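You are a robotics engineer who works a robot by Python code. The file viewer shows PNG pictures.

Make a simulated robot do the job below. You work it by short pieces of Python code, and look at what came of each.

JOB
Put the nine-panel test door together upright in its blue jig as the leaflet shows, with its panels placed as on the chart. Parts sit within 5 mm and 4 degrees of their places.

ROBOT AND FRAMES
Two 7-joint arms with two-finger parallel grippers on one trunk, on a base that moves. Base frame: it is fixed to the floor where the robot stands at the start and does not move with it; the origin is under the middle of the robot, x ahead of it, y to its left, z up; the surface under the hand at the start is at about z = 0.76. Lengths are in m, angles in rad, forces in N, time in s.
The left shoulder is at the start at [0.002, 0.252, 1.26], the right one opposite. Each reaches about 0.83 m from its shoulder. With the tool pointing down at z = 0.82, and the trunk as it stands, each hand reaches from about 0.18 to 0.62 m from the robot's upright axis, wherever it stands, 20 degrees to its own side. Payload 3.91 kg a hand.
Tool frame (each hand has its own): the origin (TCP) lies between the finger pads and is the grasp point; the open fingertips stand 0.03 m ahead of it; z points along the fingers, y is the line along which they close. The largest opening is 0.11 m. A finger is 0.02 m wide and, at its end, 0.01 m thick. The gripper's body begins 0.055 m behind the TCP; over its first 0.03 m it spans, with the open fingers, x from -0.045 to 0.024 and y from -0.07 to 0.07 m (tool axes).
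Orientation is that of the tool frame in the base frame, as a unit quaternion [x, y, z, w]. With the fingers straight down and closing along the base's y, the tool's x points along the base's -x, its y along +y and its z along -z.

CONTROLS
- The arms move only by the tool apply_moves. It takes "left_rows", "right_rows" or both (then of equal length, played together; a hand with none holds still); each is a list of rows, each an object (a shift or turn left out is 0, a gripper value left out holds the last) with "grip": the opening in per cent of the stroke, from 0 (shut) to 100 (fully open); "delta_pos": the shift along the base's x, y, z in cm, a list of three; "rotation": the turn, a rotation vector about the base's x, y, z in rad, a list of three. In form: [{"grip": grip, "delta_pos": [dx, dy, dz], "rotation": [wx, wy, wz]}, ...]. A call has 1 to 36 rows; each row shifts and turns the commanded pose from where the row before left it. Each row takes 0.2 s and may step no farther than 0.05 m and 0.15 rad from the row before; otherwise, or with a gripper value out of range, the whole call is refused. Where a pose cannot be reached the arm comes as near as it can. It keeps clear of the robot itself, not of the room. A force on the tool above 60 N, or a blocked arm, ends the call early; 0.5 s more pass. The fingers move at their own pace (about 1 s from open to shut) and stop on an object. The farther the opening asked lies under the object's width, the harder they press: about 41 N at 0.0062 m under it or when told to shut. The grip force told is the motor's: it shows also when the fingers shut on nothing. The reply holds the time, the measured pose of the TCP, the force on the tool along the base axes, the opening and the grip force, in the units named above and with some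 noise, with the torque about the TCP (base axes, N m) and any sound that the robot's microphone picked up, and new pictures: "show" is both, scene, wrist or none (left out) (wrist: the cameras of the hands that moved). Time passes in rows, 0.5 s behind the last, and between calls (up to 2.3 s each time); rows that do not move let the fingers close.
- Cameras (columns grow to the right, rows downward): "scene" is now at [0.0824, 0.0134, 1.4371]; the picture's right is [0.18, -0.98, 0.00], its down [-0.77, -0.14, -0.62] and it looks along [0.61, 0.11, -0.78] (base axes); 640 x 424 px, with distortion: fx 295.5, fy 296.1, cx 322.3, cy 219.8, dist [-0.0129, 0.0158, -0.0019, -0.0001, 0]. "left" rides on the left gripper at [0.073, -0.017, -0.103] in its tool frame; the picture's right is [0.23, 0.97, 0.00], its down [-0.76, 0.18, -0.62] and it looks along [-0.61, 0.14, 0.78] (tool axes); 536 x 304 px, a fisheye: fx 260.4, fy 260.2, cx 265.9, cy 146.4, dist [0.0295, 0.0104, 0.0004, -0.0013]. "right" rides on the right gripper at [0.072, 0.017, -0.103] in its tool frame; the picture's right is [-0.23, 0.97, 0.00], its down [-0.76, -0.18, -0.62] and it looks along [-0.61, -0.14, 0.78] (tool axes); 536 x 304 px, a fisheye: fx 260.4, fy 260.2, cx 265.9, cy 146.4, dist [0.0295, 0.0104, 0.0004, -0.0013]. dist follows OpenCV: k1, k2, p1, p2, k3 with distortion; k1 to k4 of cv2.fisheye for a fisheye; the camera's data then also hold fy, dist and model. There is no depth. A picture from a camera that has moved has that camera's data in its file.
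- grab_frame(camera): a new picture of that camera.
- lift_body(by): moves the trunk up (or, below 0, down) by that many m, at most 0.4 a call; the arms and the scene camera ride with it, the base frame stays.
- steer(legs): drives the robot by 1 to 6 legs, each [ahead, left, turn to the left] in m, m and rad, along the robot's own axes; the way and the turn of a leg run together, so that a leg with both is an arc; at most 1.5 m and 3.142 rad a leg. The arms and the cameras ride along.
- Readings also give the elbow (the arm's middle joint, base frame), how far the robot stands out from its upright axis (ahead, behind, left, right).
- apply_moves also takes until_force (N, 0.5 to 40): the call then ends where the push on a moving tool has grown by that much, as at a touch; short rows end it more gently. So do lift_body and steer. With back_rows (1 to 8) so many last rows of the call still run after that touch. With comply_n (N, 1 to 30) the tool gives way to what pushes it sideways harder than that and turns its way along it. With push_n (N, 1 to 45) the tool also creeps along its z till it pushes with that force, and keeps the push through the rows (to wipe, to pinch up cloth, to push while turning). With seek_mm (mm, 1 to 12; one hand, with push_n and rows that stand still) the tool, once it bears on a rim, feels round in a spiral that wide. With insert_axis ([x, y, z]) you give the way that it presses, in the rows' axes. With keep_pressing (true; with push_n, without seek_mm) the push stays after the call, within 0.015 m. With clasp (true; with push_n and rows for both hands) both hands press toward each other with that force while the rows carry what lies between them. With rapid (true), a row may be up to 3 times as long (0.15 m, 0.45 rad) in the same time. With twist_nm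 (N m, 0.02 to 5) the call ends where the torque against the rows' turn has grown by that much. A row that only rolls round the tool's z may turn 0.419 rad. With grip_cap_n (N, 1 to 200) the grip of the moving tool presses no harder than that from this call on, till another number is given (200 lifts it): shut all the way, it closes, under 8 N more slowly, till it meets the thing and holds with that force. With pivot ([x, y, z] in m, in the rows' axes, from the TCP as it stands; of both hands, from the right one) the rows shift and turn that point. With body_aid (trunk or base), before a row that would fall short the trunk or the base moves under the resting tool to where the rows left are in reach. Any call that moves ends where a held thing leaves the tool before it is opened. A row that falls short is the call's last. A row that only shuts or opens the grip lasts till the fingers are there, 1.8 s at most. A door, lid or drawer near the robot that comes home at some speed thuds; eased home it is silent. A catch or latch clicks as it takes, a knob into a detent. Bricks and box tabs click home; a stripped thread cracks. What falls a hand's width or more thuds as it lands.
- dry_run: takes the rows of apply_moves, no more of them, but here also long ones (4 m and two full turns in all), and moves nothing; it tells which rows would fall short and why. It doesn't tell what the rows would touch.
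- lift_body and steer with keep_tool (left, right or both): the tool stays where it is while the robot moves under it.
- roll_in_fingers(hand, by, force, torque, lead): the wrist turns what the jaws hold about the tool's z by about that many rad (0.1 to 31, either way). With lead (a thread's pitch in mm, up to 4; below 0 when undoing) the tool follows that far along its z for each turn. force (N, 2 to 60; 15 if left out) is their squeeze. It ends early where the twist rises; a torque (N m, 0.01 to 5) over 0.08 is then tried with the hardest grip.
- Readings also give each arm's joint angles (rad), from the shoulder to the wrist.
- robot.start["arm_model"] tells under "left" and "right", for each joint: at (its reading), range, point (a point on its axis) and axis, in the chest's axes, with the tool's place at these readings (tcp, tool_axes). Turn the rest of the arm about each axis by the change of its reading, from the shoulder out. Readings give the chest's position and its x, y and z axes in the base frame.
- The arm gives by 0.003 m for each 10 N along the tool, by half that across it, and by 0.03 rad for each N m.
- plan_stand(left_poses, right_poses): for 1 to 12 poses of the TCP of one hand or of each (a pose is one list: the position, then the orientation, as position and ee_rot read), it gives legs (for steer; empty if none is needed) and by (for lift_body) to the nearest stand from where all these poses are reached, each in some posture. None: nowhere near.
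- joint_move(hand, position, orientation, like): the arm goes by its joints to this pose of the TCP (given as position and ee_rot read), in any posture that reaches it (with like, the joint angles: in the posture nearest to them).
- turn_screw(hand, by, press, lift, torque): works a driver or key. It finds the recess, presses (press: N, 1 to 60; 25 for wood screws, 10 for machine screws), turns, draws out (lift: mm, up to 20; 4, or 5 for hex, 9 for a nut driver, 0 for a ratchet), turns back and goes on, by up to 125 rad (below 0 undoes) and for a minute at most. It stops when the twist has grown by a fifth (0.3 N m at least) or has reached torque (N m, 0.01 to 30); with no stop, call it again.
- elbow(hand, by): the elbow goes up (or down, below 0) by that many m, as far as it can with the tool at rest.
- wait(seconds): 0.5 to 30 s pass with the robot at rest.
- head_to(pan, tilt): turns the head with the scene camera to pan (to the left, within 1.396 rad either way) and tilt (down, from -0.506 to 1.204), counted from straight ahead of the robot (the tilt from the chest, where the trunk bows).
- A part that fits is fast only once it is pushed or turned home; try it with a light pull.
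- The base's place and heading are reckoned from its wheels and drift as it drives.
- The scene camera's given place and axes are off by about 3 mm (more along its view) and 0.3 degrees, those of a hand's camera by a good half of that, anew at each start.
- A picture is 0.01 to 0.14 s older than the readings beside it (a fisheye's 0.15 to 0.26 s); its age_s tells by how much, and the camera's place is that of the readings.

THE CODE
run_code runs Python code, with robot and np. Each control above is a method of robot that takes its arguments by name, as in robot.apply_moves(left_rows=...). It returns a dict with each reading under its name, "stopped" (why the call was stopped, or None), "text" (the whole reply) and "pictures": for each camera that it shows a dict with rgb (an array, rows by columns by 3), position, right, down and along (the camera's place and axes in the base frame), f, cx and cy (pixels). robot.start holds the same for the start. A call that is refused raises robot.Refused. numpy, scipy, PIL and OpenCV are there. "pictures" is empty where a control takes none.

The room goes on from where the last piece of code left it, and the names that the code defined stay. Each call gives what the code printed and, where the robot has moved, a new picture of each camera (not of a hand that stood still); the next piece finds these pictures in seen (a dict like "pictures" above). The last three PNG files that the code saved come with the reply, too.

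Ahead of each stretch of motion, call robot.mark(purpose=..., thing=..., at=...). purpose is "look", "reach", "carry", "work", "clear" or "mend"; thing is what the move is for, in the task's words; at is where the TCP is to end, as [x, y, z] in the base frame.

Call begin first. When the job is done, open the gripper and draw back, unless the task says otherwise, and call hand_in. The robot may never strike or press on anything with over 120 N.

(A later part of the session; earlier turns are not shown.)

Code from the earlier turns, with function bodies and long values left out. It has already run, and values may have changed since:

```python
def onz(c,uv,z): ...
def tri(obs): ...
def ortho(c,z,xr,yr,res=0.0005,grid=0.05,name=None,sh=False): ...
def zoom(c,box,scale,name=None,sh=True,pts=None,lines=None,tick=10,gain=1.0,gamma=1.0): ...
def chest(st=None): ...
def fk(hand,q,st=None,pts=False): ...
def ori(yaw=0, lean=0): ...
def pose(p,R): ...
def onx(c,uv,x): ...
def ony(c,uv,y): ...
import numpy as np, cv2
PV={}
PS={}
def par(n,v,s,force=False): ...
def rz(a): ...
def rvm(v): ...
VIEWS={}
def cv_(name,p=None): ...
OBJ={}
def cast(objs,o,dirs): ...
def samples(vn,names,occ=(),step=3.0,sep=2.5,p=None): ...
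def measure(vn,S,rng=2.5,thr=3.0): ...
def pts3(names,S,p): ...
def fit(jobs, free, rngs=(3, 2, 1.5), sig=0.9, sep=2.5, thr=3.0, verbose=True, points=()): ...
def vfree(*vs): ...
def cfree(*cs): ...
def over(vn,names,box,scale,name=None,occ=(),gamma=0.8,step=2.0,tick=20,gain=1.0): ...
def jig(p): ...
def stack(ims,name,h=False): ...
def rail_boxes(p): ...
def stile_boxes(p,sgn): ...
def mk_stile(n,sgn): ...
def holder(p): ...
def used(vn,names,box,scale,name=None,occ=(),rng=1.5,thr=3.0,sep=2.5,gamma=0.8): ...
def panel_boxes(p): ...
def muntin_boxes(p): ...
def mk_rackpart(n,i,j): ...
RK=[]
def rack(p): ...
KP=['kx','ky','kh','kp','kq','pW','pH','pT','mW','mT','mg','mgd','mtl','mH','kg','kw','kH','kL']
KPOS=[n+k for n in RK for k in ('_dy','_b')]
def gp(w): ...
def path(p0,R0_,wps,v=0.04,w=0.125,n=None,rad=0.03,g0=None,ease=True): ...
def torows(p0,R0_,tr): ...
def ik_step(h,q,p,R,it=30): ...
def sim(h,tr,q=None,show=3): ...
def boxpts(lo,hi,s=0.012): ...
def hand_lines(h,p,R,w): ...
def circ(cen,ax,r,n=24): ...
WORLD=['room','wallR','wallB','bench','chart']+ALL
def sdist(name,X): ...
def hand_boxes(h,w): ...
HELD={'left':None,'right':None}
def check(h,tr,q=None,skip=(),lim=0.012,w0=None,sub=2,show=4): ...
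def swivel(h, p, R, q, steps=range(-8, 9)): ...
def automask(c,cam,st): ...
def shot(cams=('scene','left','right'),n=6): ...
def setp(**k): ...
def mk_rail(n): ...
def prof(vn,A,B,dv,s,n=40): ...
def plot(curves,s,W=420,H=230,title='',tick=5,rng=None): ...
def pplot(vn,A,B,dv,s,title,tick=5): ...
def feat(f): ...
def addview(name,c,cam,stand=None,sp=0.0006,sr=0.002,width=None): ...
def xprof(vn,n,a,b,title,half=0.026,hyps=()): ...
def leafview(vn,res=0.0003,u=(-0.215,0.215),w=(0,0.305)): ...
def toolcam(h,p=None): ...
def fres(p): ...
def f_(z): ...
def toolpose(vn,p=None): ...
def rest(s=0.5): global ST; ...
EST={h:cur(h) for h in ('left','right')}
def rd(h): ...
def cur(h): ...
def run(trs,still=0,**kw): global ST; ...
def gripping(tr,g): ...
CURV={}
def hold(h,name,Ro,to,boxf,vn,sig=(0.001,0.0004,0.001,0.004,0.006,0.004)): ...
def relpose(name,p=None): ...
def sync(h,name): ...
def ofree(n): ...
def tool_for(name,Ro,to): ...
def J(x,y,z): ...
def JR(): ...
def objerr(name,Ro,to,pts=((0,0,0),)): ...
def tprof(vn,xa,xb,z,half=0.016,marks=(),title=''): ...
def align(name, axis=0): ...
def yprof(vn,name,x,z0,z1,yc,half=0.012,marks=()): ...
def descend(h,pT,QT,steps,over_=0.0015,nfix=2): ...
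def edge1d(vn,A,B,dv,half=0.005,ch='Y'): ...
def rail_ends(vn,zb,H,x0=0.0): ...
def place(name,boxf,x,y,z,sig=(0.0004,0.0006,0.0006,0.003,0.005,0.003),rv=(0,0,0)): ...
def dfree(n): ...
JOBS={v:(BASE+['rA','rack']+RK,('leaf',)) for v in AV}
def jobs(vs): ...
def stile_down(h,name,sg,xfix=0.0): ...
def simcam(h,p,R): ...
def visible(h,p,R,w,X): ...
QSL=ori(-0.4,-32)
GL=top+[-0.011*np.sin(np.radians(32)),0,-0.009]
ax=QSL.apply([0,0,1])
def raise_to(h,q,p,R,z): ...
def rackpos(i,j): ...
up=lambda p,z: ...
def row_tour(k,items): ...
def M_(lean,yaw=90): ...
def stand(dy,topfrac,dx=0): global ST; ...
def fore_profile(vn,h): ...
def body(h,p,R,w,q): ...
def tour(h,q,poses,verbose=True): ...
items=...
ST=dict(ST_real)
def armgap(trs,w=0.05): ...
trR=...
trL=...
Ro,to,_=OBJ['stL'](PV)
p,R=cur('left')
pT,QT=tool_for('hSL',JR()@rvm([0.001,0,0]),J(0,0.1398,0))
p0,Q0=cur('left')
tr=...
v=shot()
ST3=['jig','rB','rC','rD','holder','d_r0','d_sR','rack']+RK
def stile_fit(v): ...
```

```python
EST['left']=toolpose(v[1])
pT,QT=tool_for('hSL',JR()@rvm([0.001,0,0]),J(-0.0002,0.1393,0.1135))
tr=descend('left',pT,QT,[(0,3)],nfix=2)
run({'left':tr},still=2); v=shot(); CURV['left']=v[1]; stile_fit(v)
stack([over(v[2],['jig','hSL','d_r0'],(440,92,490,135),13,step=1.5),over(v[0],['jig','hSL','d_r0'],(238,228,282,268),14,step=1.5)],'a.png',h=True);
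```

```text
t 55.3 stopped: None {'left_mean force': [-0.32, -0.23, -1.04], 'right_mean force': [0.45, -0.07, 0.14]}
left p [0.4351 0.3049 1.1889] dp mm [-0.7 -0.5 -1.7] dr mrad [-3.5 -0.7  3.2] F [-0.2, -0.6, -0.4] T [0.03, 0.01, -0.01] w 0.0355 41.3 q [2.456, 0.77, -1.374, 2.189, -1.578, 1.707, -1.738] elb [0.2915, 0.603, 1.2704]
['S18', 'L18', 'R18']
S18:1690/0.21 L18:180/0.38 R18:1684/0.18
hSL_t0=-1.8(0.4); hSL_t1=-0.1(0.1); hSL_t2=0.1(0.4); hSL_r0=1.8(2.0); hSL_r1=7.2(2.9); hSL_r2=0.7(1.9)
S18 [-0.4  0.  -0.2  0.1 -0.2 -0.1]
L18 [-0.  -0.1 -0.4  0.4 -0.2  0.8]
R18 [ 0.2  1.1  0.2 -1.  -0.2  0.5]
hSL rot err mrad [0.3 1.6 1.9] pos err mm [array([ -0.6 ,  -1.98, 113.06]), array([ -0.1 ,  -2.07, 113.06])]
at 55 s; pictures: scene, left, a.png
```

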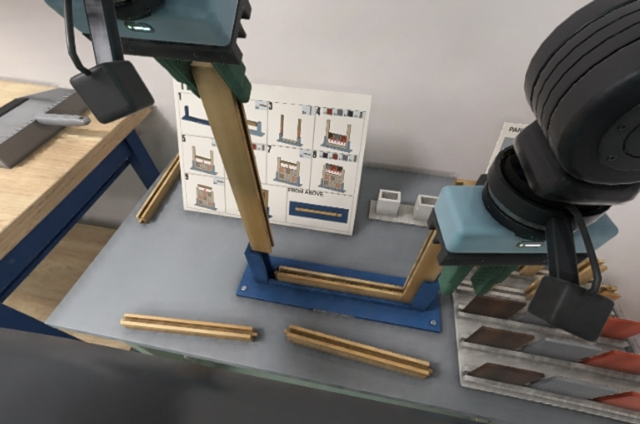

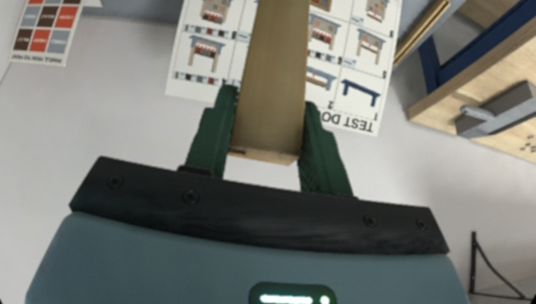

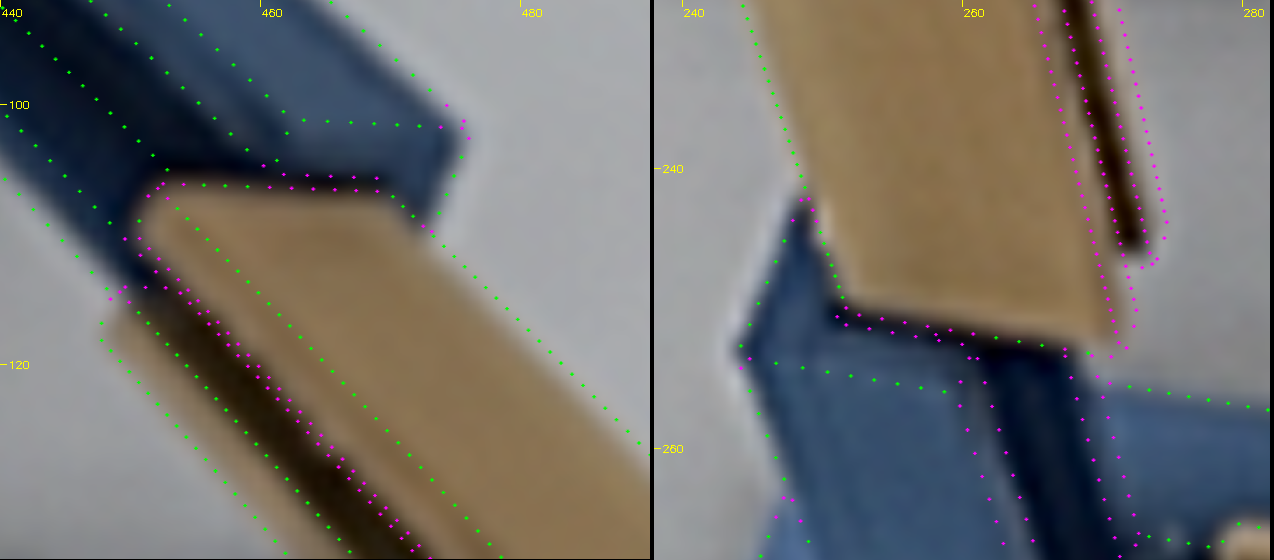

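```python
EST['left']=toolpose(v[1]); p0,Q0=cur('left'); z=0.1131
zs=[z-0.0008,z-0.002,z-0.0035,z-0.005]; zs+=list(np.linspace(zs[-1],0.005,22)[1:])+[0.003,0.001,-0.001,-0.003,-0.0045]
tr=[(p0+JR()@[0.0003+0.0003*np.clip((z-0.008-zz)/0.05,0,1),0.0017*np.clip((z-0.008-zz)/0.05,0,1),zz-z],Q0,None) for zz in zs]
r=run({'left':tr},until_force=6); v=shot(); CURV['left']=v[1]; stile_fit(v)
```

```text
t 61.8 stopped: stopped in row 30 (left hand): the force on the tool changed by as much as was asked; the commanded pose now lies on the row's line, as far along as the tool got {'stopped in row 30 (left hand)': "the force on the tool changed by as much as was asked; the commanded pose now lies on the row's line, as far along as the tool got"}
left p [0.436  0.3078 1.0783] dp mm [-0.8  1.2  5.8] dr mrad [-4.2 -1.7  0.9] F [-0.1, -0.3, -1.6] T [-0.1, -0.06, 0.0] w 0.0355 41.1 q [2.248, 0.82, -1.517, 2.363, -1.859, 1.593, -1.614] elb [0.298, 0.6156, 1.215]
['S19', 'L19', 'R19']
S19:1496/0.20 L19:227/0.31 R19:1606/0.17
hSL_t0=-0.7(0.4); hSL_t1=0.0(0.1); hSL_t2=-1.1(0.4); hSL_r0=1.0(2.4); hSL_r1=6.7(2.6); hSL_r2=0.3(1.9)
S19 [-0.3 -0.1  0.2 -0.3 -0.1 -0. ]
L19 [ 0.2  0.6 -1.  -2.   0.   2.2]
R19 [ 0.3  0.9  0.4 -0.9 -0.4  0.6]
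hSL rot err mrad [ 0.2 -0.2  1.5] pos err mm [array([-0.85, -0.72,  1.72]), array([-0.91, -0.77,  1.72])]
at 62 s; pictures: scene, left
```

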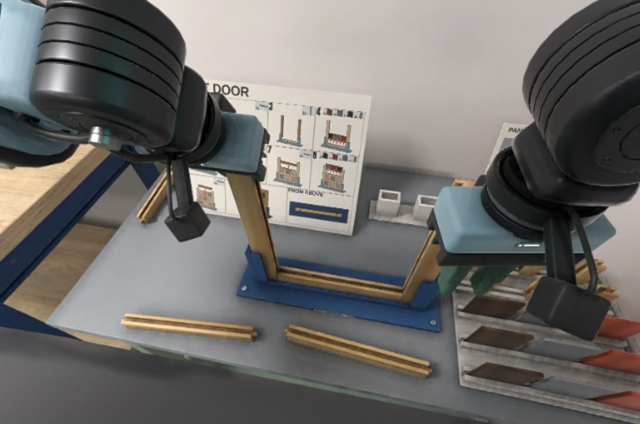

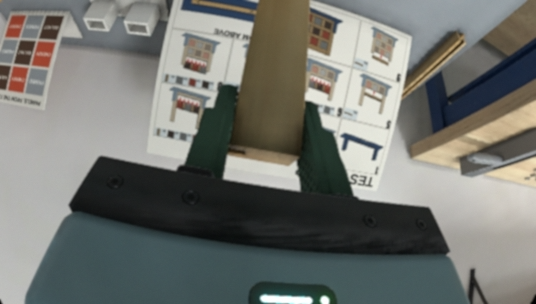

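```python
place('d_sL',lambda p:stile_boxes(p,-1),0,0.1405,0,sig=(0.0004,0.0005,0.0003,0.002,0.002,0.01)); HELD['left']=None
EST['left']=toolpose(v[1]); p0,Q0=cur('left')
trL=[(p0,Q0,gp(0.058))]+path(p0,Q0,[(p0-0.055*ax,Q0,gp(0.058)),([0.36,0.30,1.11],ori(-25,-5),gp(0.04))],g0=gp(0.058),rad=0.02,v=0.025)
check('left',trL,lim=0.025); armgap({'left':trL})
robot.mark(purpose='clear',thing='left stile',at=list(trL[-1][0]))
run({'left':trL},still=1); v=shot()
ST3=['jig','rB','rC','rD','holder','d_r0','d_sR','d_sL','rack']+RK
for k in v: JOBS[k]=(ST3,('leaf',))
fit(jobs(v),vfree(*v)+dfree('d_sR')+dfree('d_sL')+dfree('d_r0'),rngs=(3,2,1.5))
stack([over(v[1],ST3,(0,0,400,200),3),over(v[0],ST3,(200,100,480,340),3)],'a.png');
```

```text
3 tcp [0.415 0.306 1.113] q [ 2.33  0.82 -1.45  2.39 -1.73  1.65 -1.6 ] elb [0.293 0.613 1.237] err 0.0000
7 tcp [0.378 0.302 1.115] q [ 2.33  0.81 -1.39  2.3  -1.38  1.66 -1.92] elb [0.293 0.612 1.239] err 0.0000
10 tcp [0.36 0.3  1.11] q [ 2.3   0.79 -1.38  2.25 -1.23  1.7  -2.08] elb [0.301 0.605 1.234] err 0.0000
left 11 rows; near: {'finger-d_sL': '10@0'} maxerr 0.0000
arm gap 129 mm ('body', 'body', 10)
t 64.8 stopped: None {}
left p [0.3588 0.3027 1.1104] dp mm [-1.2  2.7  0.4] dr mrad [ 0.4 -3.  -3.5] F [1.0, -0.3, 0.7] T [0.01, -0.01, 0.0] w 0.0408 0.1 q [2.276, 0.794, -1.367, 2.255, -1.241, 1.707, -2.079] elb [0.3001, 0.6109, 1.2321]
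['S20', 'L20', 'R20']
S20:1192/0.17 L20:621/0.20 R20:1439/0.15
d_sR_x=-0.3(0.3); d_sR_y=-140.4(0.3); d_sR_z=0.1(0.3); d_sR_a=-0.5(1.6); d_sR_b=1.2(1.5); d_sR_h=9.6(8.3); d_sL_x=0.2(0.3); d_sL_y=140.4(0.3); d_sL_z=-0.0(0.3); d_sL_a=-0.3(1.4); d_sL_b=0.3(1.4); d_sL_h=-4.5(7.9); d_r0_x=0.7(0.1); d_r0_y=-0.1(0.6); d_r0_z=0.0(0.1); d_r0_a=0.0(0.1); d_r0_b=0.0(0.1); d_r0_h=-1.0(1.4)
at 65 s; pictures: scene, left, a.png
```

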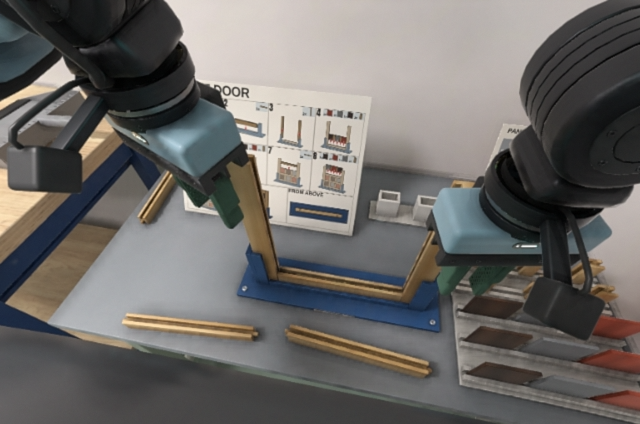

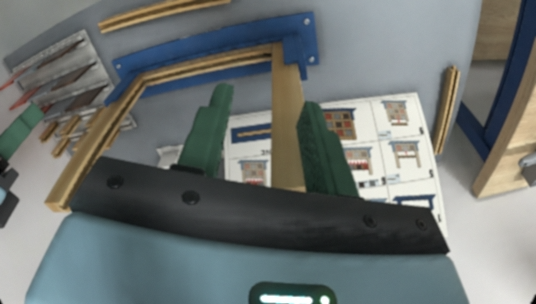

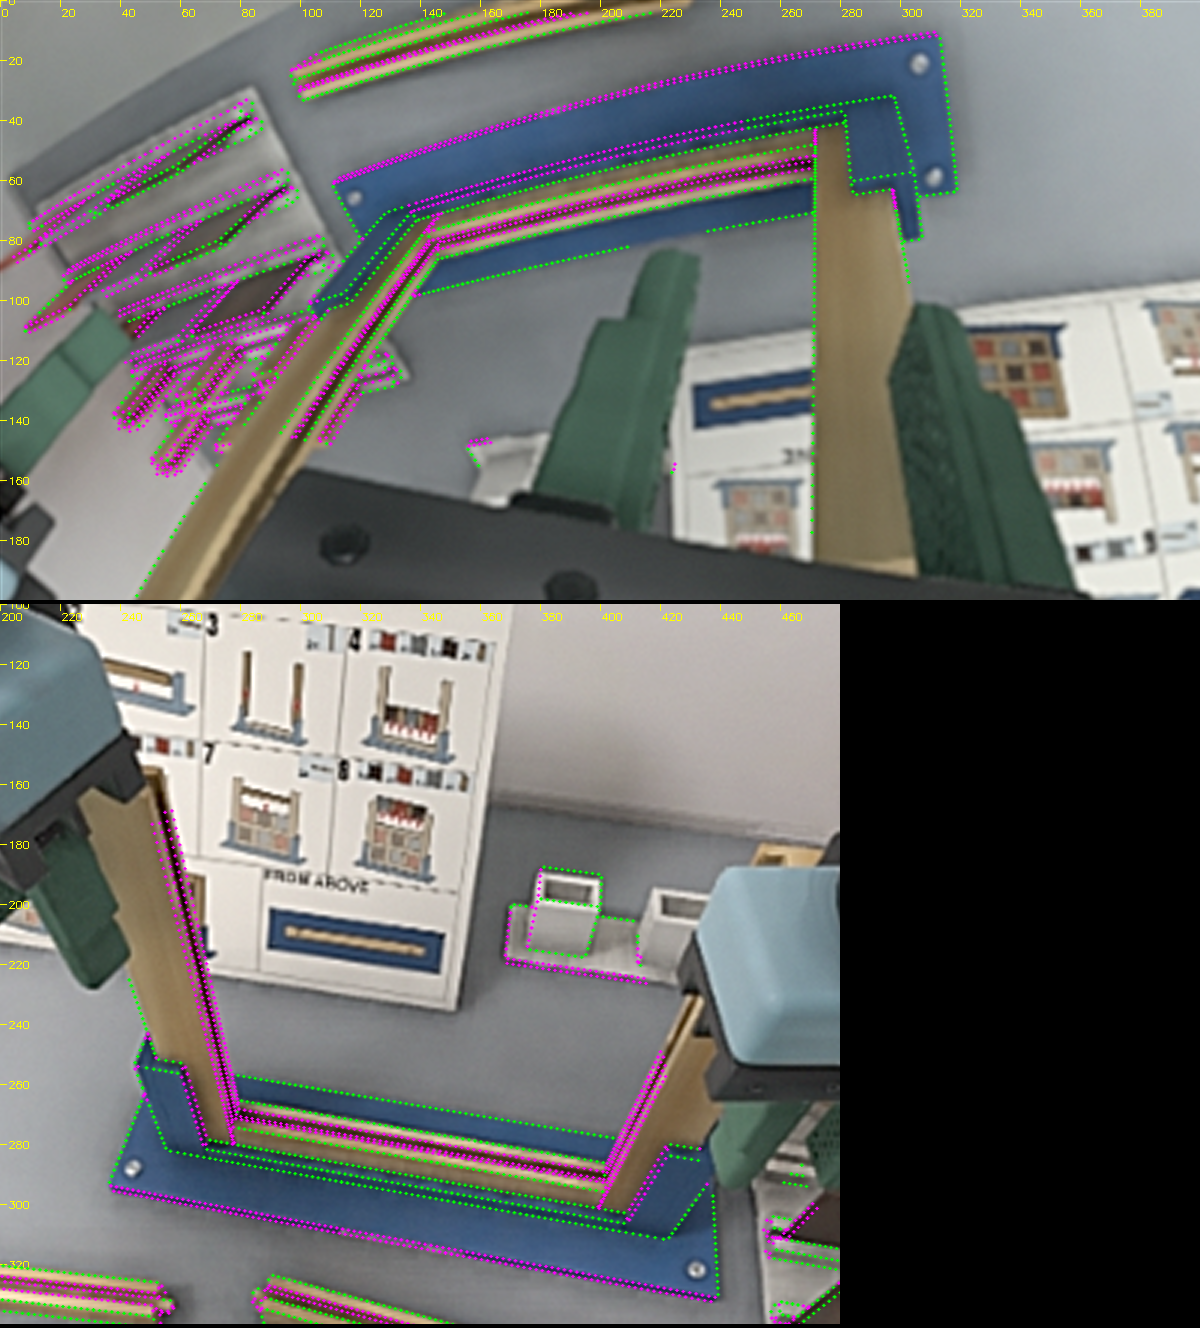

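```python
def upd(r):
    global ST
    ST={**ST,**{k:v for k,v in r.items() if k!='pictures'}}
    for h in ('left','right'): EST[h]=rd(h)
    print('t',r['time_s'],r['stopped'],*[(h,ST[h+'_position'],ST[h+'_joint angles'],ST[h+'_elbow']) for h in ('left','right')],ST['robot x, y, heading'],ST['stands out'],sep='\n')
robot.mark(purpose='reach',thing='panels in the rack (stand clear of the wall)',at=[0.434,-0.14,0.86])
upd(robot.lift_body(by=0.1))
upd(robot.steer(legs=[[0.002,0.21,0]]))
upd(robot.head_to(pan=-0.45,tilt=0.92))
v=shot()
stack([over(v[0],ST3,(100,80,640,400),2.4)],'a.png');
```

```text
t
66.6
None
('left', [0.3599, 0.3022, 1.2041], [1.642, 0.675, -1.073, 2.075, -1.443, 1.951, -2.175], [0.2757, 0.5759, 1.2598])
('right', [0.3456, 0.0297, 1.1533], [1.789, 0.578, -1.415, 2.061, 1.747, -1.723, 1.332], [0.2954, -0.2718, 1.293])
[-0.0025, 0.1389, 0.005]
[0.404, 0.28, 0.515, 0.474]
t
69.4
None
('left', [0.3615, 0.5095, 1.2058], [1.648, 0.675, -1.072, 2.075, -1.442, 1.953, -2.173], [0.279, 0.7828, 1.2641])
('right', [0.3473, 0.2371, 1.1544], [1.792, 0.578, -1.415, 2.065, 1.747, -1.723, 1.335], [0.3017, -0.0628, 1.296])
[0.0028, 0.3384, 0.004]
[0.403, 0.28, 0.515, 0.474]
t
70.8
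None
('left', [0.3615, 0.5091, 1.206], [1.648, 0.675, -1.072, 2.075, -1.442, 1.953, -2.173], [0.279, 0.7828, 1.2641])
('right', [0.3472, 0.2366, 1.1543], [1.792, 0.578, -1.415, 2.065, 1.747, -1.723, 1.335], [0.3017, -0.0628, 1.296])
[0.0028, 0.3386, 0.004]
[0.403, 0.28, 0.515, 0.475]
['S21', 'L21', 'R21']
at 71 s; pictures: scene, right, left, a.png
```

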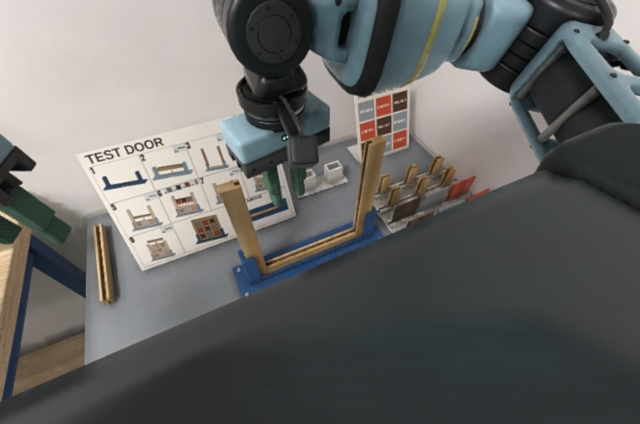

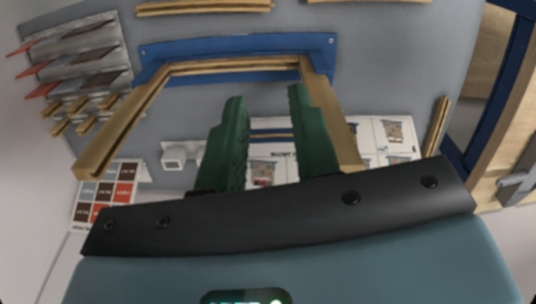

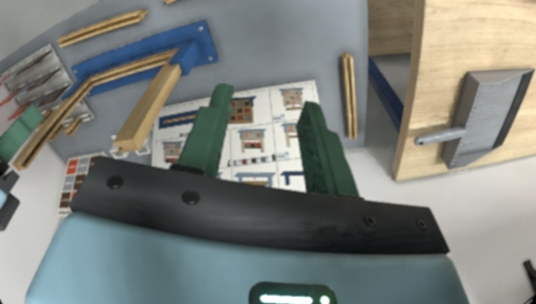

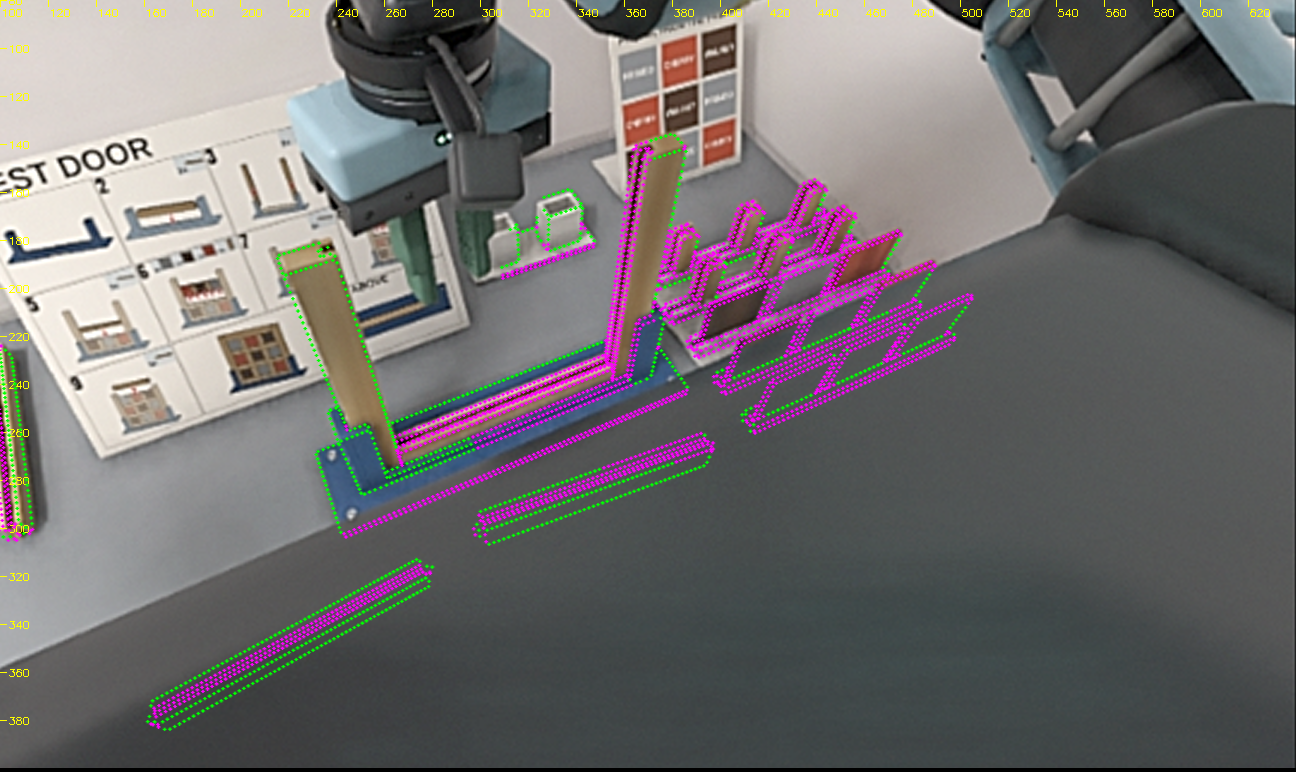

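```python
CHEST=[[(0,396),(543,165),(560,138),(640,118),(640,424),(0,424)]]
_automask=automask
def automask(c,cam,st): return _automask(c,cam,st)+(CHEST if cam=='scene' else [])
VIEWS[v[0]]['masks']+=CHEST
for k in v: JOBS[k]=(ST3,('leaf',))
fit(jobs(v),vfree(*v)+dfree('d_sR')+dfree('d_sL')+dfree('d_r0'),rngs=(3,2,1.5))
for k in v: print(k,np.round([PV[a]*1000 for a in vfree(k)],1))
W0=(*cur('right'),'')
for z in (0,1.36,1.40,1.44,1.48):
    q=raise_to('right',ST['right_joint angles'],W0[0],W0[1],z); print('--- z',z,np.round(q,2),np.round(fk('right',q,pts=True)[2][3],2))
    tour('right',q,[W0]+row_tour(0,items))
```

```text
S21:322/0.20 L21:303/0.27 R21:720/0.18
d_sR_x=-0.1(0.3); d_sR_y=-140.4(0.4); d_sR_z=0.2(0.3); d_sR_a=-0.2(1.5); d_sR_b=3.0(1.4); d_sR_h=12.1(7.9); d_sL_x=0.3(0.3); d_sL_y=140.2(0.3); d_sL_z=0.2(0.3); d_sL_a=1.3(1.3); d_sL_b=2.7(1.3); d_sL_h=7.0(8.3); d_r0_x=0.5(0.2); d_r0_y=-0.0(0.6); d_r0_z=0.0(0.1); d_r0_a=0.0(0.1); d_r0_b=0.0(0.1); d_r0_h=-0.4(1.7)
S21 [ 0.3  0.5 -0.9 -1.9 -1.7  1.2]
L21 [ 0.6 -0.2 -0.6  1.3  1.3  2. ]
R21 [ 0.4 -0.7  0.1  1.5 -0.9  2.1]
--- z 0 [ 1.79  0.57 -1.41  2.06  1.75 -1.72  1.34] [ 0.3  -0.06  1.29]
L@rack:110flR J3-1.6 J4 1.3 | L@door:18fsR J3-1.6 J4 1.6 | R@rack:91flR J3-1.7 J4 1.4 | R@door:12fsR J3-1.7 J4 1.6 | mL@rack:67fsR J3-1.5 J4 1.2 | mL@door:19fsR J3-1.6 J4 1.6 | mR@rack:78fsR J3-1.6 J4 1.1 | mR@door:14fsR J3-1.6 J4 1.6 | C@rack:87flR J3-1.6 J4 1.5 | C@door:18fsR J3-1.6 J4 1.6
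--- z 1.36 [ 2.06  0.58 -1.71  2.06  1.87 -1.49  1.28] [ 0.28 -0.06  1.36]
L@rack:113flR J3-1.9 J4 1.3 | L@door:24fsR J3-1.9 J4 1.6 | R@rack:94flR J3-2.1 J4 1.4 | R@door:13fsR J3-2.0 J4 1.6 | mL@rack:66fsR J3-1.9 J4 1.2 | mL@door:25fsR J3-1.9 J4 1.6 | mR@rack:76fsR J3-2.0 J4 1.1 | mR@door:18fsR J3-2.0 J4 1.6 | C@rack:90flR J3-2.1 J4 1.5 | C@door:25fsR J3-1.9 J4 1.6
--- z 1.4 [ 2.22  0.54 -1.89  2.06  1.96 -1.35  1.23] [ 0.27 -0.06  1.4 ]
L@rack:117flR J3-2.1 J4 1.3 | L@door:29wsL J3-2.1 J4 1.6 | R@rack:100flR J3-2.4 J4 1.4 | R@door:19fsR J3-2.1 J4 1.6 | mL@rack:65fsR J3-2.1 J4 1.2 | mL@door:27wsL J3-2.1 J4 1.6 | mR@rack:73fsR J3-2.2 J4 1.1 | mR@door:24fsR J3-2.1 J4 1.6 | C@rack:95flR J3-2.3 J4 1.5 | C@door:30wsL J3-2.1 J4 1.6
--- z 1.44 [ 2.37  0.49 -2.06  2.06  2.05 -1.21  1.16] [ 0.25 -0.04  1.44]
L@rack:118wsR J3-2.3 J4 1.3 | L@door:29wsL J3-2.2 J4 1.6 | R@rack:107flR J3-2.6 J4 1.4 | R@door:25fsR J3-2.3 J4 1.6 | mL@rack:63fsR J3-2.2 J4 1.2 | mL@door:27wsL J3-2.2 J4 1.6 | mR@rack:71fsR J3-2.4 J4 1.1 | mR@door:32fsR J3-2.3 J4 1.6 | C@rack:101flR J3-2.5 J4 1.5 | C@door:30wsL J3-2.3 J4 1.6
--- z 1.48 [ 2.52  0.4  -2.24  2.06  2.19 -1.06  1.06] [ 0.23 -0.02  1.48]
L@rack:116fsR J3-2.4 J4 1.3 | L@door:29wsL J3-2.3 J4 1.6 | R@rack:107flR J3-2.6 J4 1.4 | R@door:25fsR J3-2.3 J4 1.6 | mL@rack:63fsR J3-2.2 J4 1.2 | mL@door:27wsL J3-2.2 J4 1.6 | mR@rack:71fsR J3-2.4 J4 1.1 | mR@door:32fsR J3-2.3 J4 1.6 | C@rack:101flR J3-2.5 J4 1.5 | C@door:30wsL J3-2.3 J4 1.6
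at 71 s; pictures: none, as the robot has not moved
```

```python
def rname(i,j): return ('p' if i<3 else 'm')+f'{i}{j}'
def grasp_pose(i,j,dy,Q,depth=0.010):
    R,t,bs=OBJ[rname(i,j)](PV); top=bs[0][1][2]
    G=t+rz(PV['kh'])@[0,dy,top-depth]; return G-0.02*Q.apply([0,0,1])
def to_rack(p0,Q0,g0,G,Q,w,start=()):
    wps=list(start)
    wps+=[(np.array([0.335,0.10,max(G[2]+0.12,0.99)]),Q,gp(w)),(np.array([0.5*(0.335+min(G[0],0.40)),0.5*(G[1]-0.03),G[2]+0.11]),Q,gp(w)),(G+[0,0,0.06],Q,gp(w)),(G,Q,gp(w))]
    return wps
upd(robot.elbow(hand='right',by=0.13))
QL=M_(-6); G=grasp_pose(2,0,-0.027,QL); print(G)
p0,Q0=cur('right')
tr=path(p0,Q0,[([0.335,0.03,1.07],M_(-3,45),gp(0.024)),([0.40,-0.13,0.97],QL,gp(0.022)),(G+[0,0,0.05],QL),(G,QL)],g0=gp(0.024),rad=[0.08,0.04,0.025],v=0.034)
check('right',tr,lim=0.02);
```

```text
t
72.4
None
('left', [0.3616, 0.509, 1.2063], [1.655, 0.675, -1.068, 2.079, -1.436, 1.957, -2.168], [0.2783, 0.7847, 1.2642])
('right', [0.3474, 0.2359, 1.1544], [2.285, 0.531, -1.953, 2.07, 1.991, -1.302, 1.21], [0.2645, -0.0506, 1.4179])
[0.0029, 0.3386, 0.004]
[0.403, 0.28, 0.514, 0.468]
[ 0.4343 -0.1427  0.8561]
3 tcp [0.342 0.143 1.116] q [ 2.25  0.84 -2.05  2.23  1.82 -1.3   0.83] elb [ 0.223 -0.138  1.375] err 0.0000
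7 tcp [0.343 0.028 1.065] q [ 2.21  1.22 -2.18  2.24  1.63 -1.32  0.16] elb [ 0.14  -0.211  1.313] err 0.0000
11 tcp [ 0.377 -0.074  1.005] q [ 2.11  1.34 -2.25  1.94  1.62 -1.22 -0.73] elb [ 0.111 -0.226  1.282] err 0.0000
15 tcp [ 0.425 -0.139  0.922] q [ 1.87  1.17 -2.27  1.51  1.8  -1.01 -1.34] elb [ 0.162 -0.205  1.266] err 0.0000
18 tcp [ 0.434 -0.143  0.856] q [ 1.68  1.06 -2.27  1.34  1.89 -0.86 -1.43] elb [ 0.193 -0.186  1.237] err 0.0000
right 19 rows; near: {'finger-p20': '8@17', 'finger-p21': '19@18', 'finger-m30': '18@18'} maxerr 0.0000
at 72 s; pictures: scene
```

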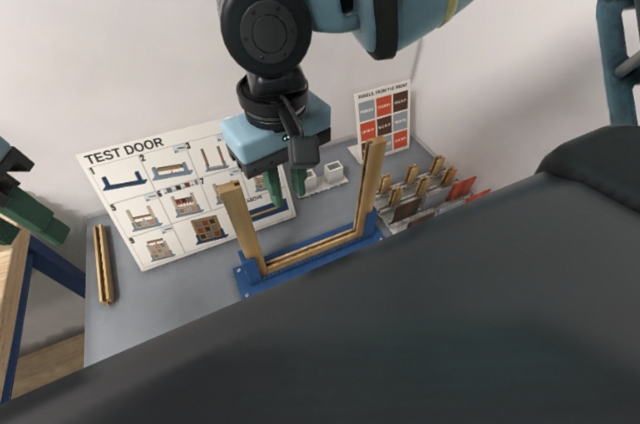

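```python
robot.mark(purpose='reach',thing='walnut panel (bottom row, left)',at=list(G))
run({'right':tr},still=1); v=shot(('right',))
def static(): return [n for n in WORLD if n not in ('room','wallR','wallB','bench','chart','leaf')]
fit([(v[0],static(),('leaf',))],vfree(v[0]),rngs=(5,3,2,1.5))
print(np.round([PV[a]*1000 for a in vfree(v[0])],1),toolpose(v[0])[0]-G,(toolpose(v[0])[1]*QL.inv()).as_rotvec())
over(v[0],static(),(0,0,536,215),2.7,'a.png');
```

```text
t 76.5 stopped: None {}
right p [ 0.4335 -0.1421  0.8568] dp mm [-0.8  0.6  0.7] dr mrad [1.4 1.7 3.7] F [0.2, 0.8, 0.5] T [0.06, 0.0, 0.01] w 0.0224 0.0 q [1.581, 1.073, -2.131, 1.318, 1.829, -0.909, -1.419] elb [0.1862, -0.1879, 1.2264]
['R22']
R22:658/0.75

[ 1.2  0.1 -0.7 -2.1 -0.4 -3.4] [-0.0008 -0.0002  0.0015] [-0.0024 -0.0007  0.0055]
at 77 s; pictures: scene, right, a.png
```

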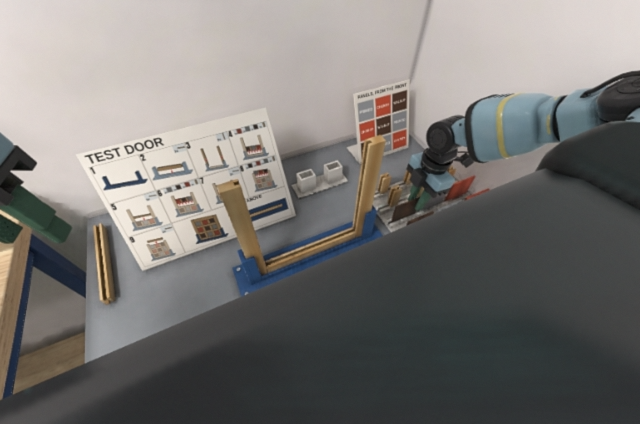

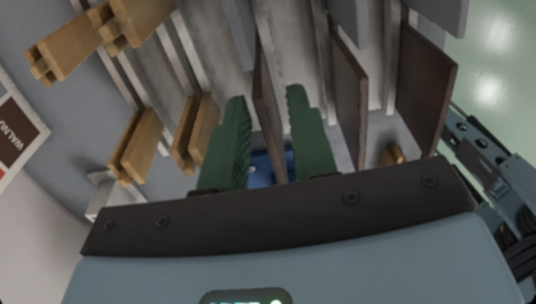

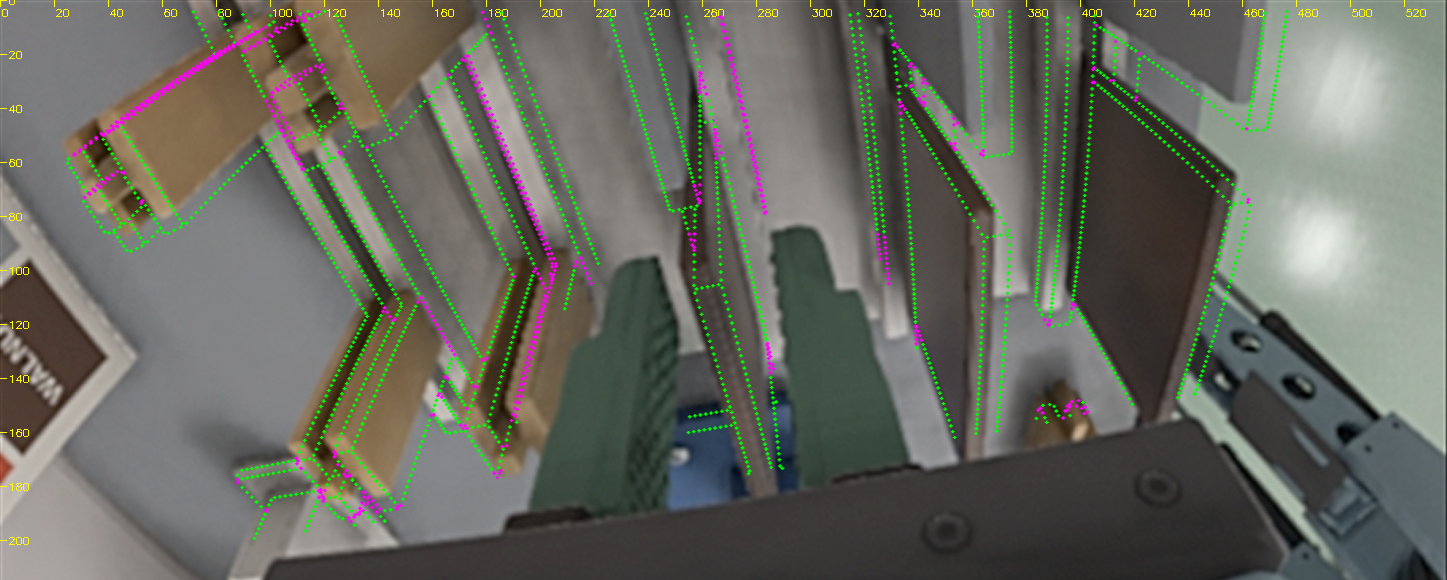

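```python
rest(0.5); v=shot(('right',))
fit([(v[0],static(),('leaf',))],vfree(v[0]),rngs=(5,3,2,1.5))
print(np.round([PV[a]*1000 for a in vfree(v[0])],1),toolpose(v[0])[0]-G,(toolpose(v[0])[1]*QL.inv()).as_rotvec())
over(v[0],static(),(0,0,536,215),2.7,'a.png');
```

```text
['R23']
R23:678/0.56

[ 1.4 -1.1  0.7 -0.1 -0.2  2.7] [-0.0012  0.     -0.0002] [-0.0041  0.0033  0.0011]
at 77 s; pictures: scene, a.png
```

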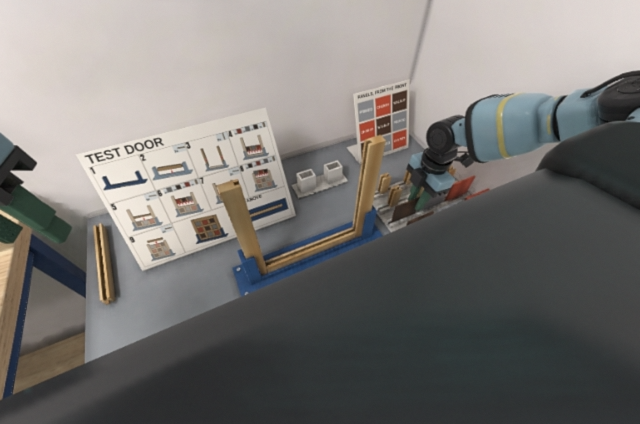

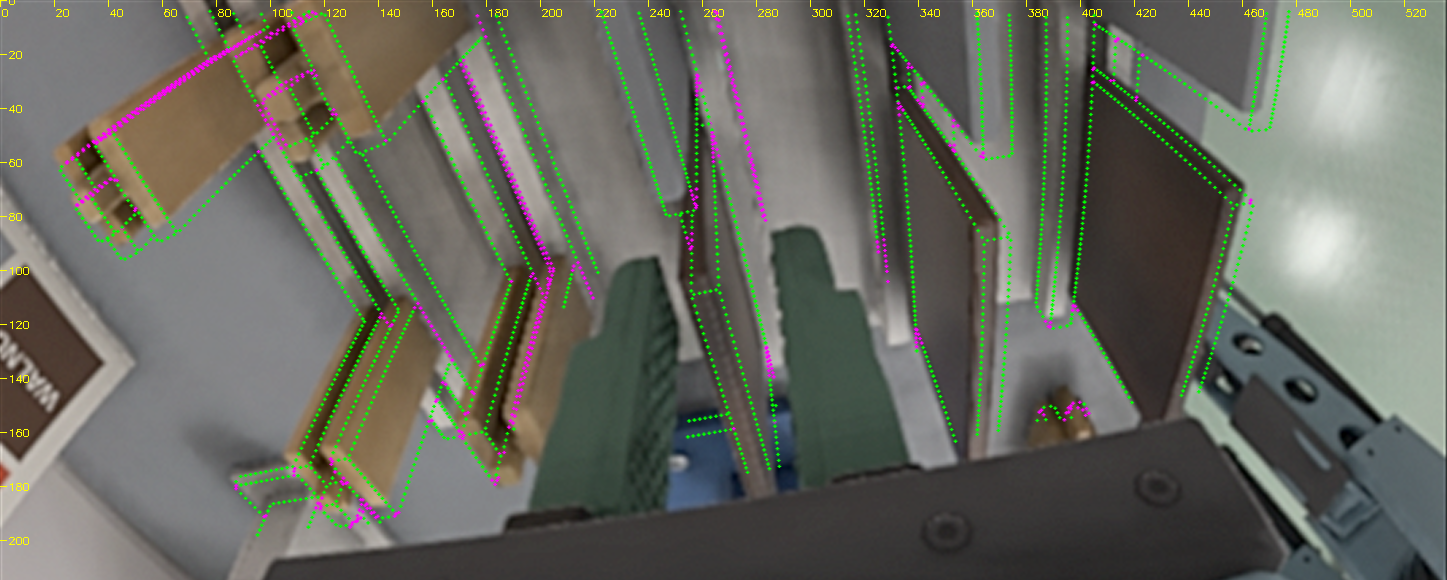

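```python
def loose(vn,sp=0.004,sr=0.004):
    for i in range(3): PS[f'v{vn}_t{i}']=sp; PS[f'v{vn}_r{i}']=sr
def reset(vn):
    for k in vfree(vn): PV[k]=0
vn='R23'; reset(vn); loose(vn)
fit([(vn,['p00','p10','p20','p01','p11','p21','m30','m40','m41'],('rack','m31'))],vfree(vn),rngs=(9,7,5,3,2),sep=5)
fit([(vn,static(),('leaf',))],vfree(vn),rngs=(2,1.5))
print(np.round([PV[a]*1000 for a in vfree(vn)],1),toolpose(vn)[0]-G,(toolpose(vn)[1]*QL.inv()).as_rotvec(),rd('right')[0]-G)
over(vn,static(),(0,0,536,215),2.7,'a.png');
```

```text
R23:334/0.36

R23:1262/0.35

[ 3.7  1.4  1.4 -4.7  0.4  0.7] [-0.0028  0.0032  0.0015] [0.0002 0.0013 0.0029] [-0.0009  0.0007  0.001 ]
at 77 s; pictures: a.png
```

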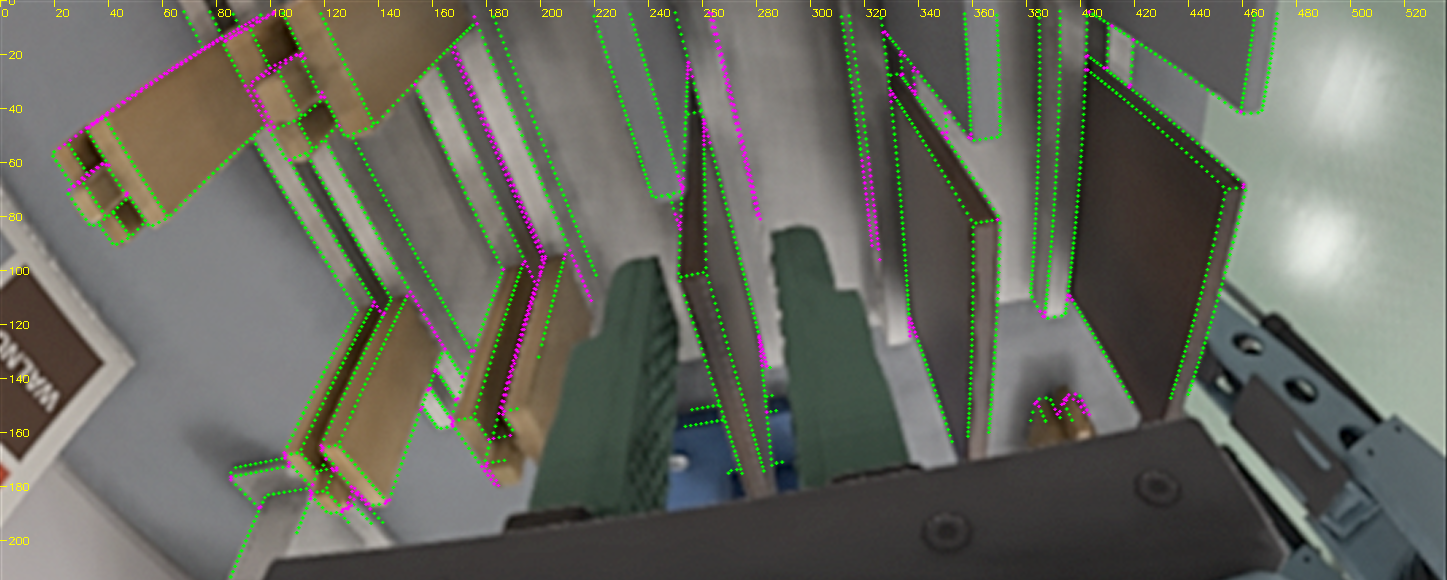

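```python
for k,s in (('x',0.004),('y',0.004),('h',0.006)): par('st2_'+k,0,s)
NEW=['S21','L21','R21','R23']
for k in NEW: VIEWS[k]['stand']='st2'
JOBS['R23']=(ST3,('leaf',))
for i in range(3): PS[f'vR23_t{i}']=0.0007; PS[f'vR23_r{i}']=0.002
fit(jobs(NEW),vfree(*NEW)+['st2_x','st2_y','st2_h'],rngs=(2,1.5))
for k in NEW: print(k,np.round([PV[a]*1000 for a in vfree(k)],1))
Z=rz(PV['st2_h']); 
for X_ in ([0.44,0.17,0],[0.43,-0.2,0]): print(Z@X_+[PV['st2_x'],PV['st2_y'],0]-X_)
```

```text
S21:320/0.17 L21:305/0.22 R21:724/0.18 R23:1259/0.34
st2_x=-2.4(0.4); st2_y=2.4(0.5); st2_h=-1.0(0.9)
S21 [ 0.6 -0.  -0.5  0.6 -0.9  0.9]
L21 [ 0.3  0.3 -0.3 -1.1  0.4  0.1]
R21 [-0.5  0.1  1.1 -0.8 -2.1  0.5]
R23 [ 0.7  0.7  0.5 -3.5  1.  -0.2]
[-0.0023  0.002   0.    ]
[-0.0026  0.002   0.    ]
at 77 s; pictures: none, as the robot has not moved
```

```python
h_=PV['st2_h']; s_=np.array([PV['st2_x'],PV['st2_y'],0]); Zi=rz(-h_)
for kx,ky,kh in [('jx','jy','jh'),('kx','ky','kh'),('hx','hy','hh'),('lx','ly','lh')]+[(f'{n}_x',f'{n}_y',f'{n}_h') for n in ('rA','rA2','rB','rC','rD','stL','stR')]:
    X_=Zi@(np.array([PV[kx],PV[ky],0])-s_); setp(**{kx:X_[0],ky:X_[1],kh:PV[kh]-h_})
t1=-Zi@s_; par('st1_x',t1[0],0.001,True);par('st1_y',t1[1],0.001,True);par('st1_h',-h_,0.002,True)
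t0=Zi@(np.array([PV['st0_x'],PV['st0_y'],0])-s_); setp(st0_x=t0[0],st0_y=t0[1],st0_h=PV['st0_h']-h_)
for k,c in VIEWS.items():
    if c['stand']=='st2': c['stand']=None
    elif c['stand'] is None and k!='R22': c['stand']='st1'
fit(jobs(['R23','R0','R2','R16','S6']),vfree('R23','R0','R2','R16','S6')+KP+['mtw','mtt']+KPOS,rngs=(2,1.5),sep=2.2)
p,R=toolpose('R23'); Ro,to,bs=OBJ['p20'](PV); print('tool',p,rd('right')[0],'panel top near corner in tool',R.inv().apply(Ro@[0,-PV['pW'],PV['pH']]+to-p)*1000)
over('R23',static(),(10,0,230,200),5,'a.png');
```

```text
Traceback (most recent call last):
  File "code80", line 10, in <module>
    fit(jobs(['R23','R0','R2','R16','S6']),vfree('R23','R0','R2','R16','S6')+KP+['mtw','mtt']+KPOS,rngs=(2,1.5),sep=2.2)
        ~~~~^^^^^^^^^^^^^^^^^^^^^^^^^^^^^^
  File "code52", line 7, in jobs
    def jobs(vs): return [(v,*JOBS[v]) for v in vs]
                              ~~~~^^^
KeyError: 'R16'
at 77 s; pictures: none, as the robot has not moved
```

```python
JOBS['R16']=(['jig','rB','rC','rD','holder','d_r0','d_sR','rack']+RK,('leaf',))
fit(jobs(['R23','R0','R2','R16','S6']),vfree('R23','R0','R2','R16','S6')+KP+['mtw','mtt'],rngs=(2,1.5),sep=2.2)
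p,R=toolpose('R23'); Ro,to,bs=OBJ['p20'](PV); print('tool',p,rd('right')[0],'panel top near corner in tool',R.inv().apply(Ro@[0,-PV['pW'],PV['pH']]+to-p)*1000)
over('R23',static(),(10,0,230,200),5,'a.png');
```

```text
R23:1318/0.30 R0:1352/0.15 R2:1582/0.19 R16:1447/0.17 S6:2412/0.16
kx=436.4(0.1); ky=-210.4(0.2); kh=-8.4(0.5); kp=55.0(0.0); kq=94.8(0.1); pW=38.8(0.1); pH=79.4(0.2); pT=2.6(0.0); mW=12.6(0.1); mT=9.8(0.1); mg=3.6(0.1); mgd=9.0(0.6); mtl=7.9(0.2); mH=85.2(0.3); kg=3.3(0.1); kw=11.1(0.1); kH=13.4(0.2); kL=142.5(0.3); mtw=4.0(0.2); mtt=2.8(0.2)
tool [ 0.4342 -0.1417  0.8574] [ 0.4334 -0.142   0.8571] panel top near corner in tool [14.1407 -2.711   9.9652]
at 77 s; pictures: a.png
```

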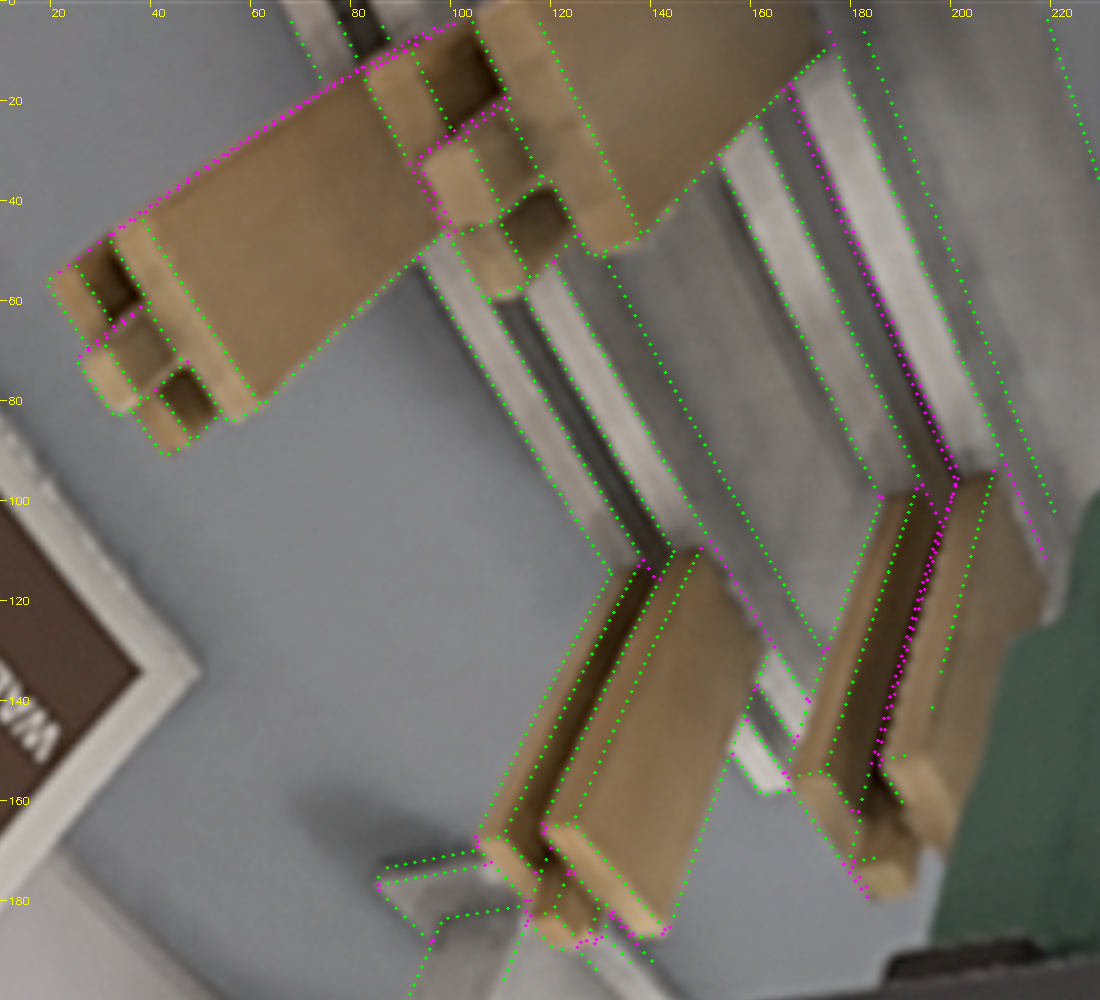

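```python
par('PH',0.078,0.002); par('MH',0.064,0.001)
def pbox(p): return [((-p['pT'],-p['pW'],-p['PH']),(p['pT'],p['pW'],0))]
def mbox(p):
    W=p['mW'];T=p['mT'];g=p['mg'];d=p['mgd'];tl=p['mtl'];H=p['MH'];tt=p['mtt'];tw=p['mtw']
    return [((-T,-W,-H),(-g,W,0)),((g,-W,-H),(T,W,0)),((-g,-W+d,-H),(g,W-d,0)),((-tt,-tw,-H-tl),(tt,tw,-H)),((-tt,-tw,0),(tt,tw,tl))]
def pick(h,src,name,vn):
    """centre the jaws on the rack part and register it as held; returns the rows that do so"""
    p,R=toolpose(vn); EST[h]=(p,R); Ro,to,bs=OBJ[src](PV); top=Ro@[0,0,bs[0][1][2]]+to
    e=R.inv().apply(top-0.01*Ro[:,2]-p); d=R.apply([0,e[1],0])
    hold(h,name,Ro,top,pbox if src[0]=='p' else mbox,vn,sig=(0.0007,0.0003,0.0007,0.003,0.005,0.003)); align(name,0); sync(h,name); WORLD.remove(src)
    print('top in tool mm',np.round(R.inv().apply(top-p)*1000,1)); return p+d,R
PS['d_r0_z']=0.001
def ztop(k):
    R,t,bs=OBJ[f'd_r{k}'](PV); return (JR().T@(R@[0,0,bs[0][1][2]]+t-J(0,0,0)))[2]
def to_door(p0,Q0,pH,QH,k=0,ymid=None,xf=0.345,lift=0.03):
    zc=max(pH[2]+0.07,0.985); ym=min(pH[1],0.19) if ymid is None else ymid
    return path(p0,Q0,[(p0+[0,0,lift+0.015],Q0),(np.array([xf+0.01,min(p0[1]+0.10,-0.03),zc-0.02]),QH),(np.array([xf,ym-0.02,zc]),QH),(pH+[0,0,0.05],QH),(pH,QH)],rad=[0.02,0.07,0.07,0.025],v=0.036)
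pg,Qg=pick('right','p20','h1','R23')
pH,QH=tool_for('h1',JR(),J(0.0003,0.0896-0.012,ztop(0)+0.005+PV['PH'])); print(pH)
tr=to_door(pg,Qg,pH,QH)
check('right',tr,lim=0.02,w0=0.005,skip=('rack',));
```

```text
top in tool mm [-24.5  -2.8  14. ]
[0.4455 0.2161 0.8992]
3 tcp [ 0.401 -0.097  0.93 ] q [ 1.81  1.23 -2.16  1.7   1.66 -1.05 -1.15] elb [ 0.144 -0.213  1.261] err 0.0000
7 tcp [0.352 0.018 0.971] q [ 1.89  1.19 -2.15  2.09  1.51 -1.12 -0.68] elb [ 0.154 -0.208  1.275] err 0.0000
11 tcp [0.356 0.153 0.979] q [ 1.84  0.82 -2.07  2.12  1.49 -1.09 -0.27] elb [ 0.253 -0.132  1.285] err 0.0000
15 tcp [0.444 0.215 0.936] q [ 1.71  0.52 -2.01  1.69  1.58 -1.04 -0.41] elb [ 0.308 -0.05   1.255] err 0.0000
17 tcp [0.446 0.216 0.899] q [ 1.64  0.49 -2.04  1.63  1.54 -0.99 -0.42] elb [ 0.311 -0.041  1.233] err 0.0000
right 18 rows; near: {'held-room': '13@0', 'held-p21': '17@0', 'held-p10': '4@4', 'body-d_sR': '10@6', 'held-d_sL': '6@16', 'held-d_r0': '5@17'} maxerr 0.0000
at 77 s; pictures: none, as the robot has not moved
```

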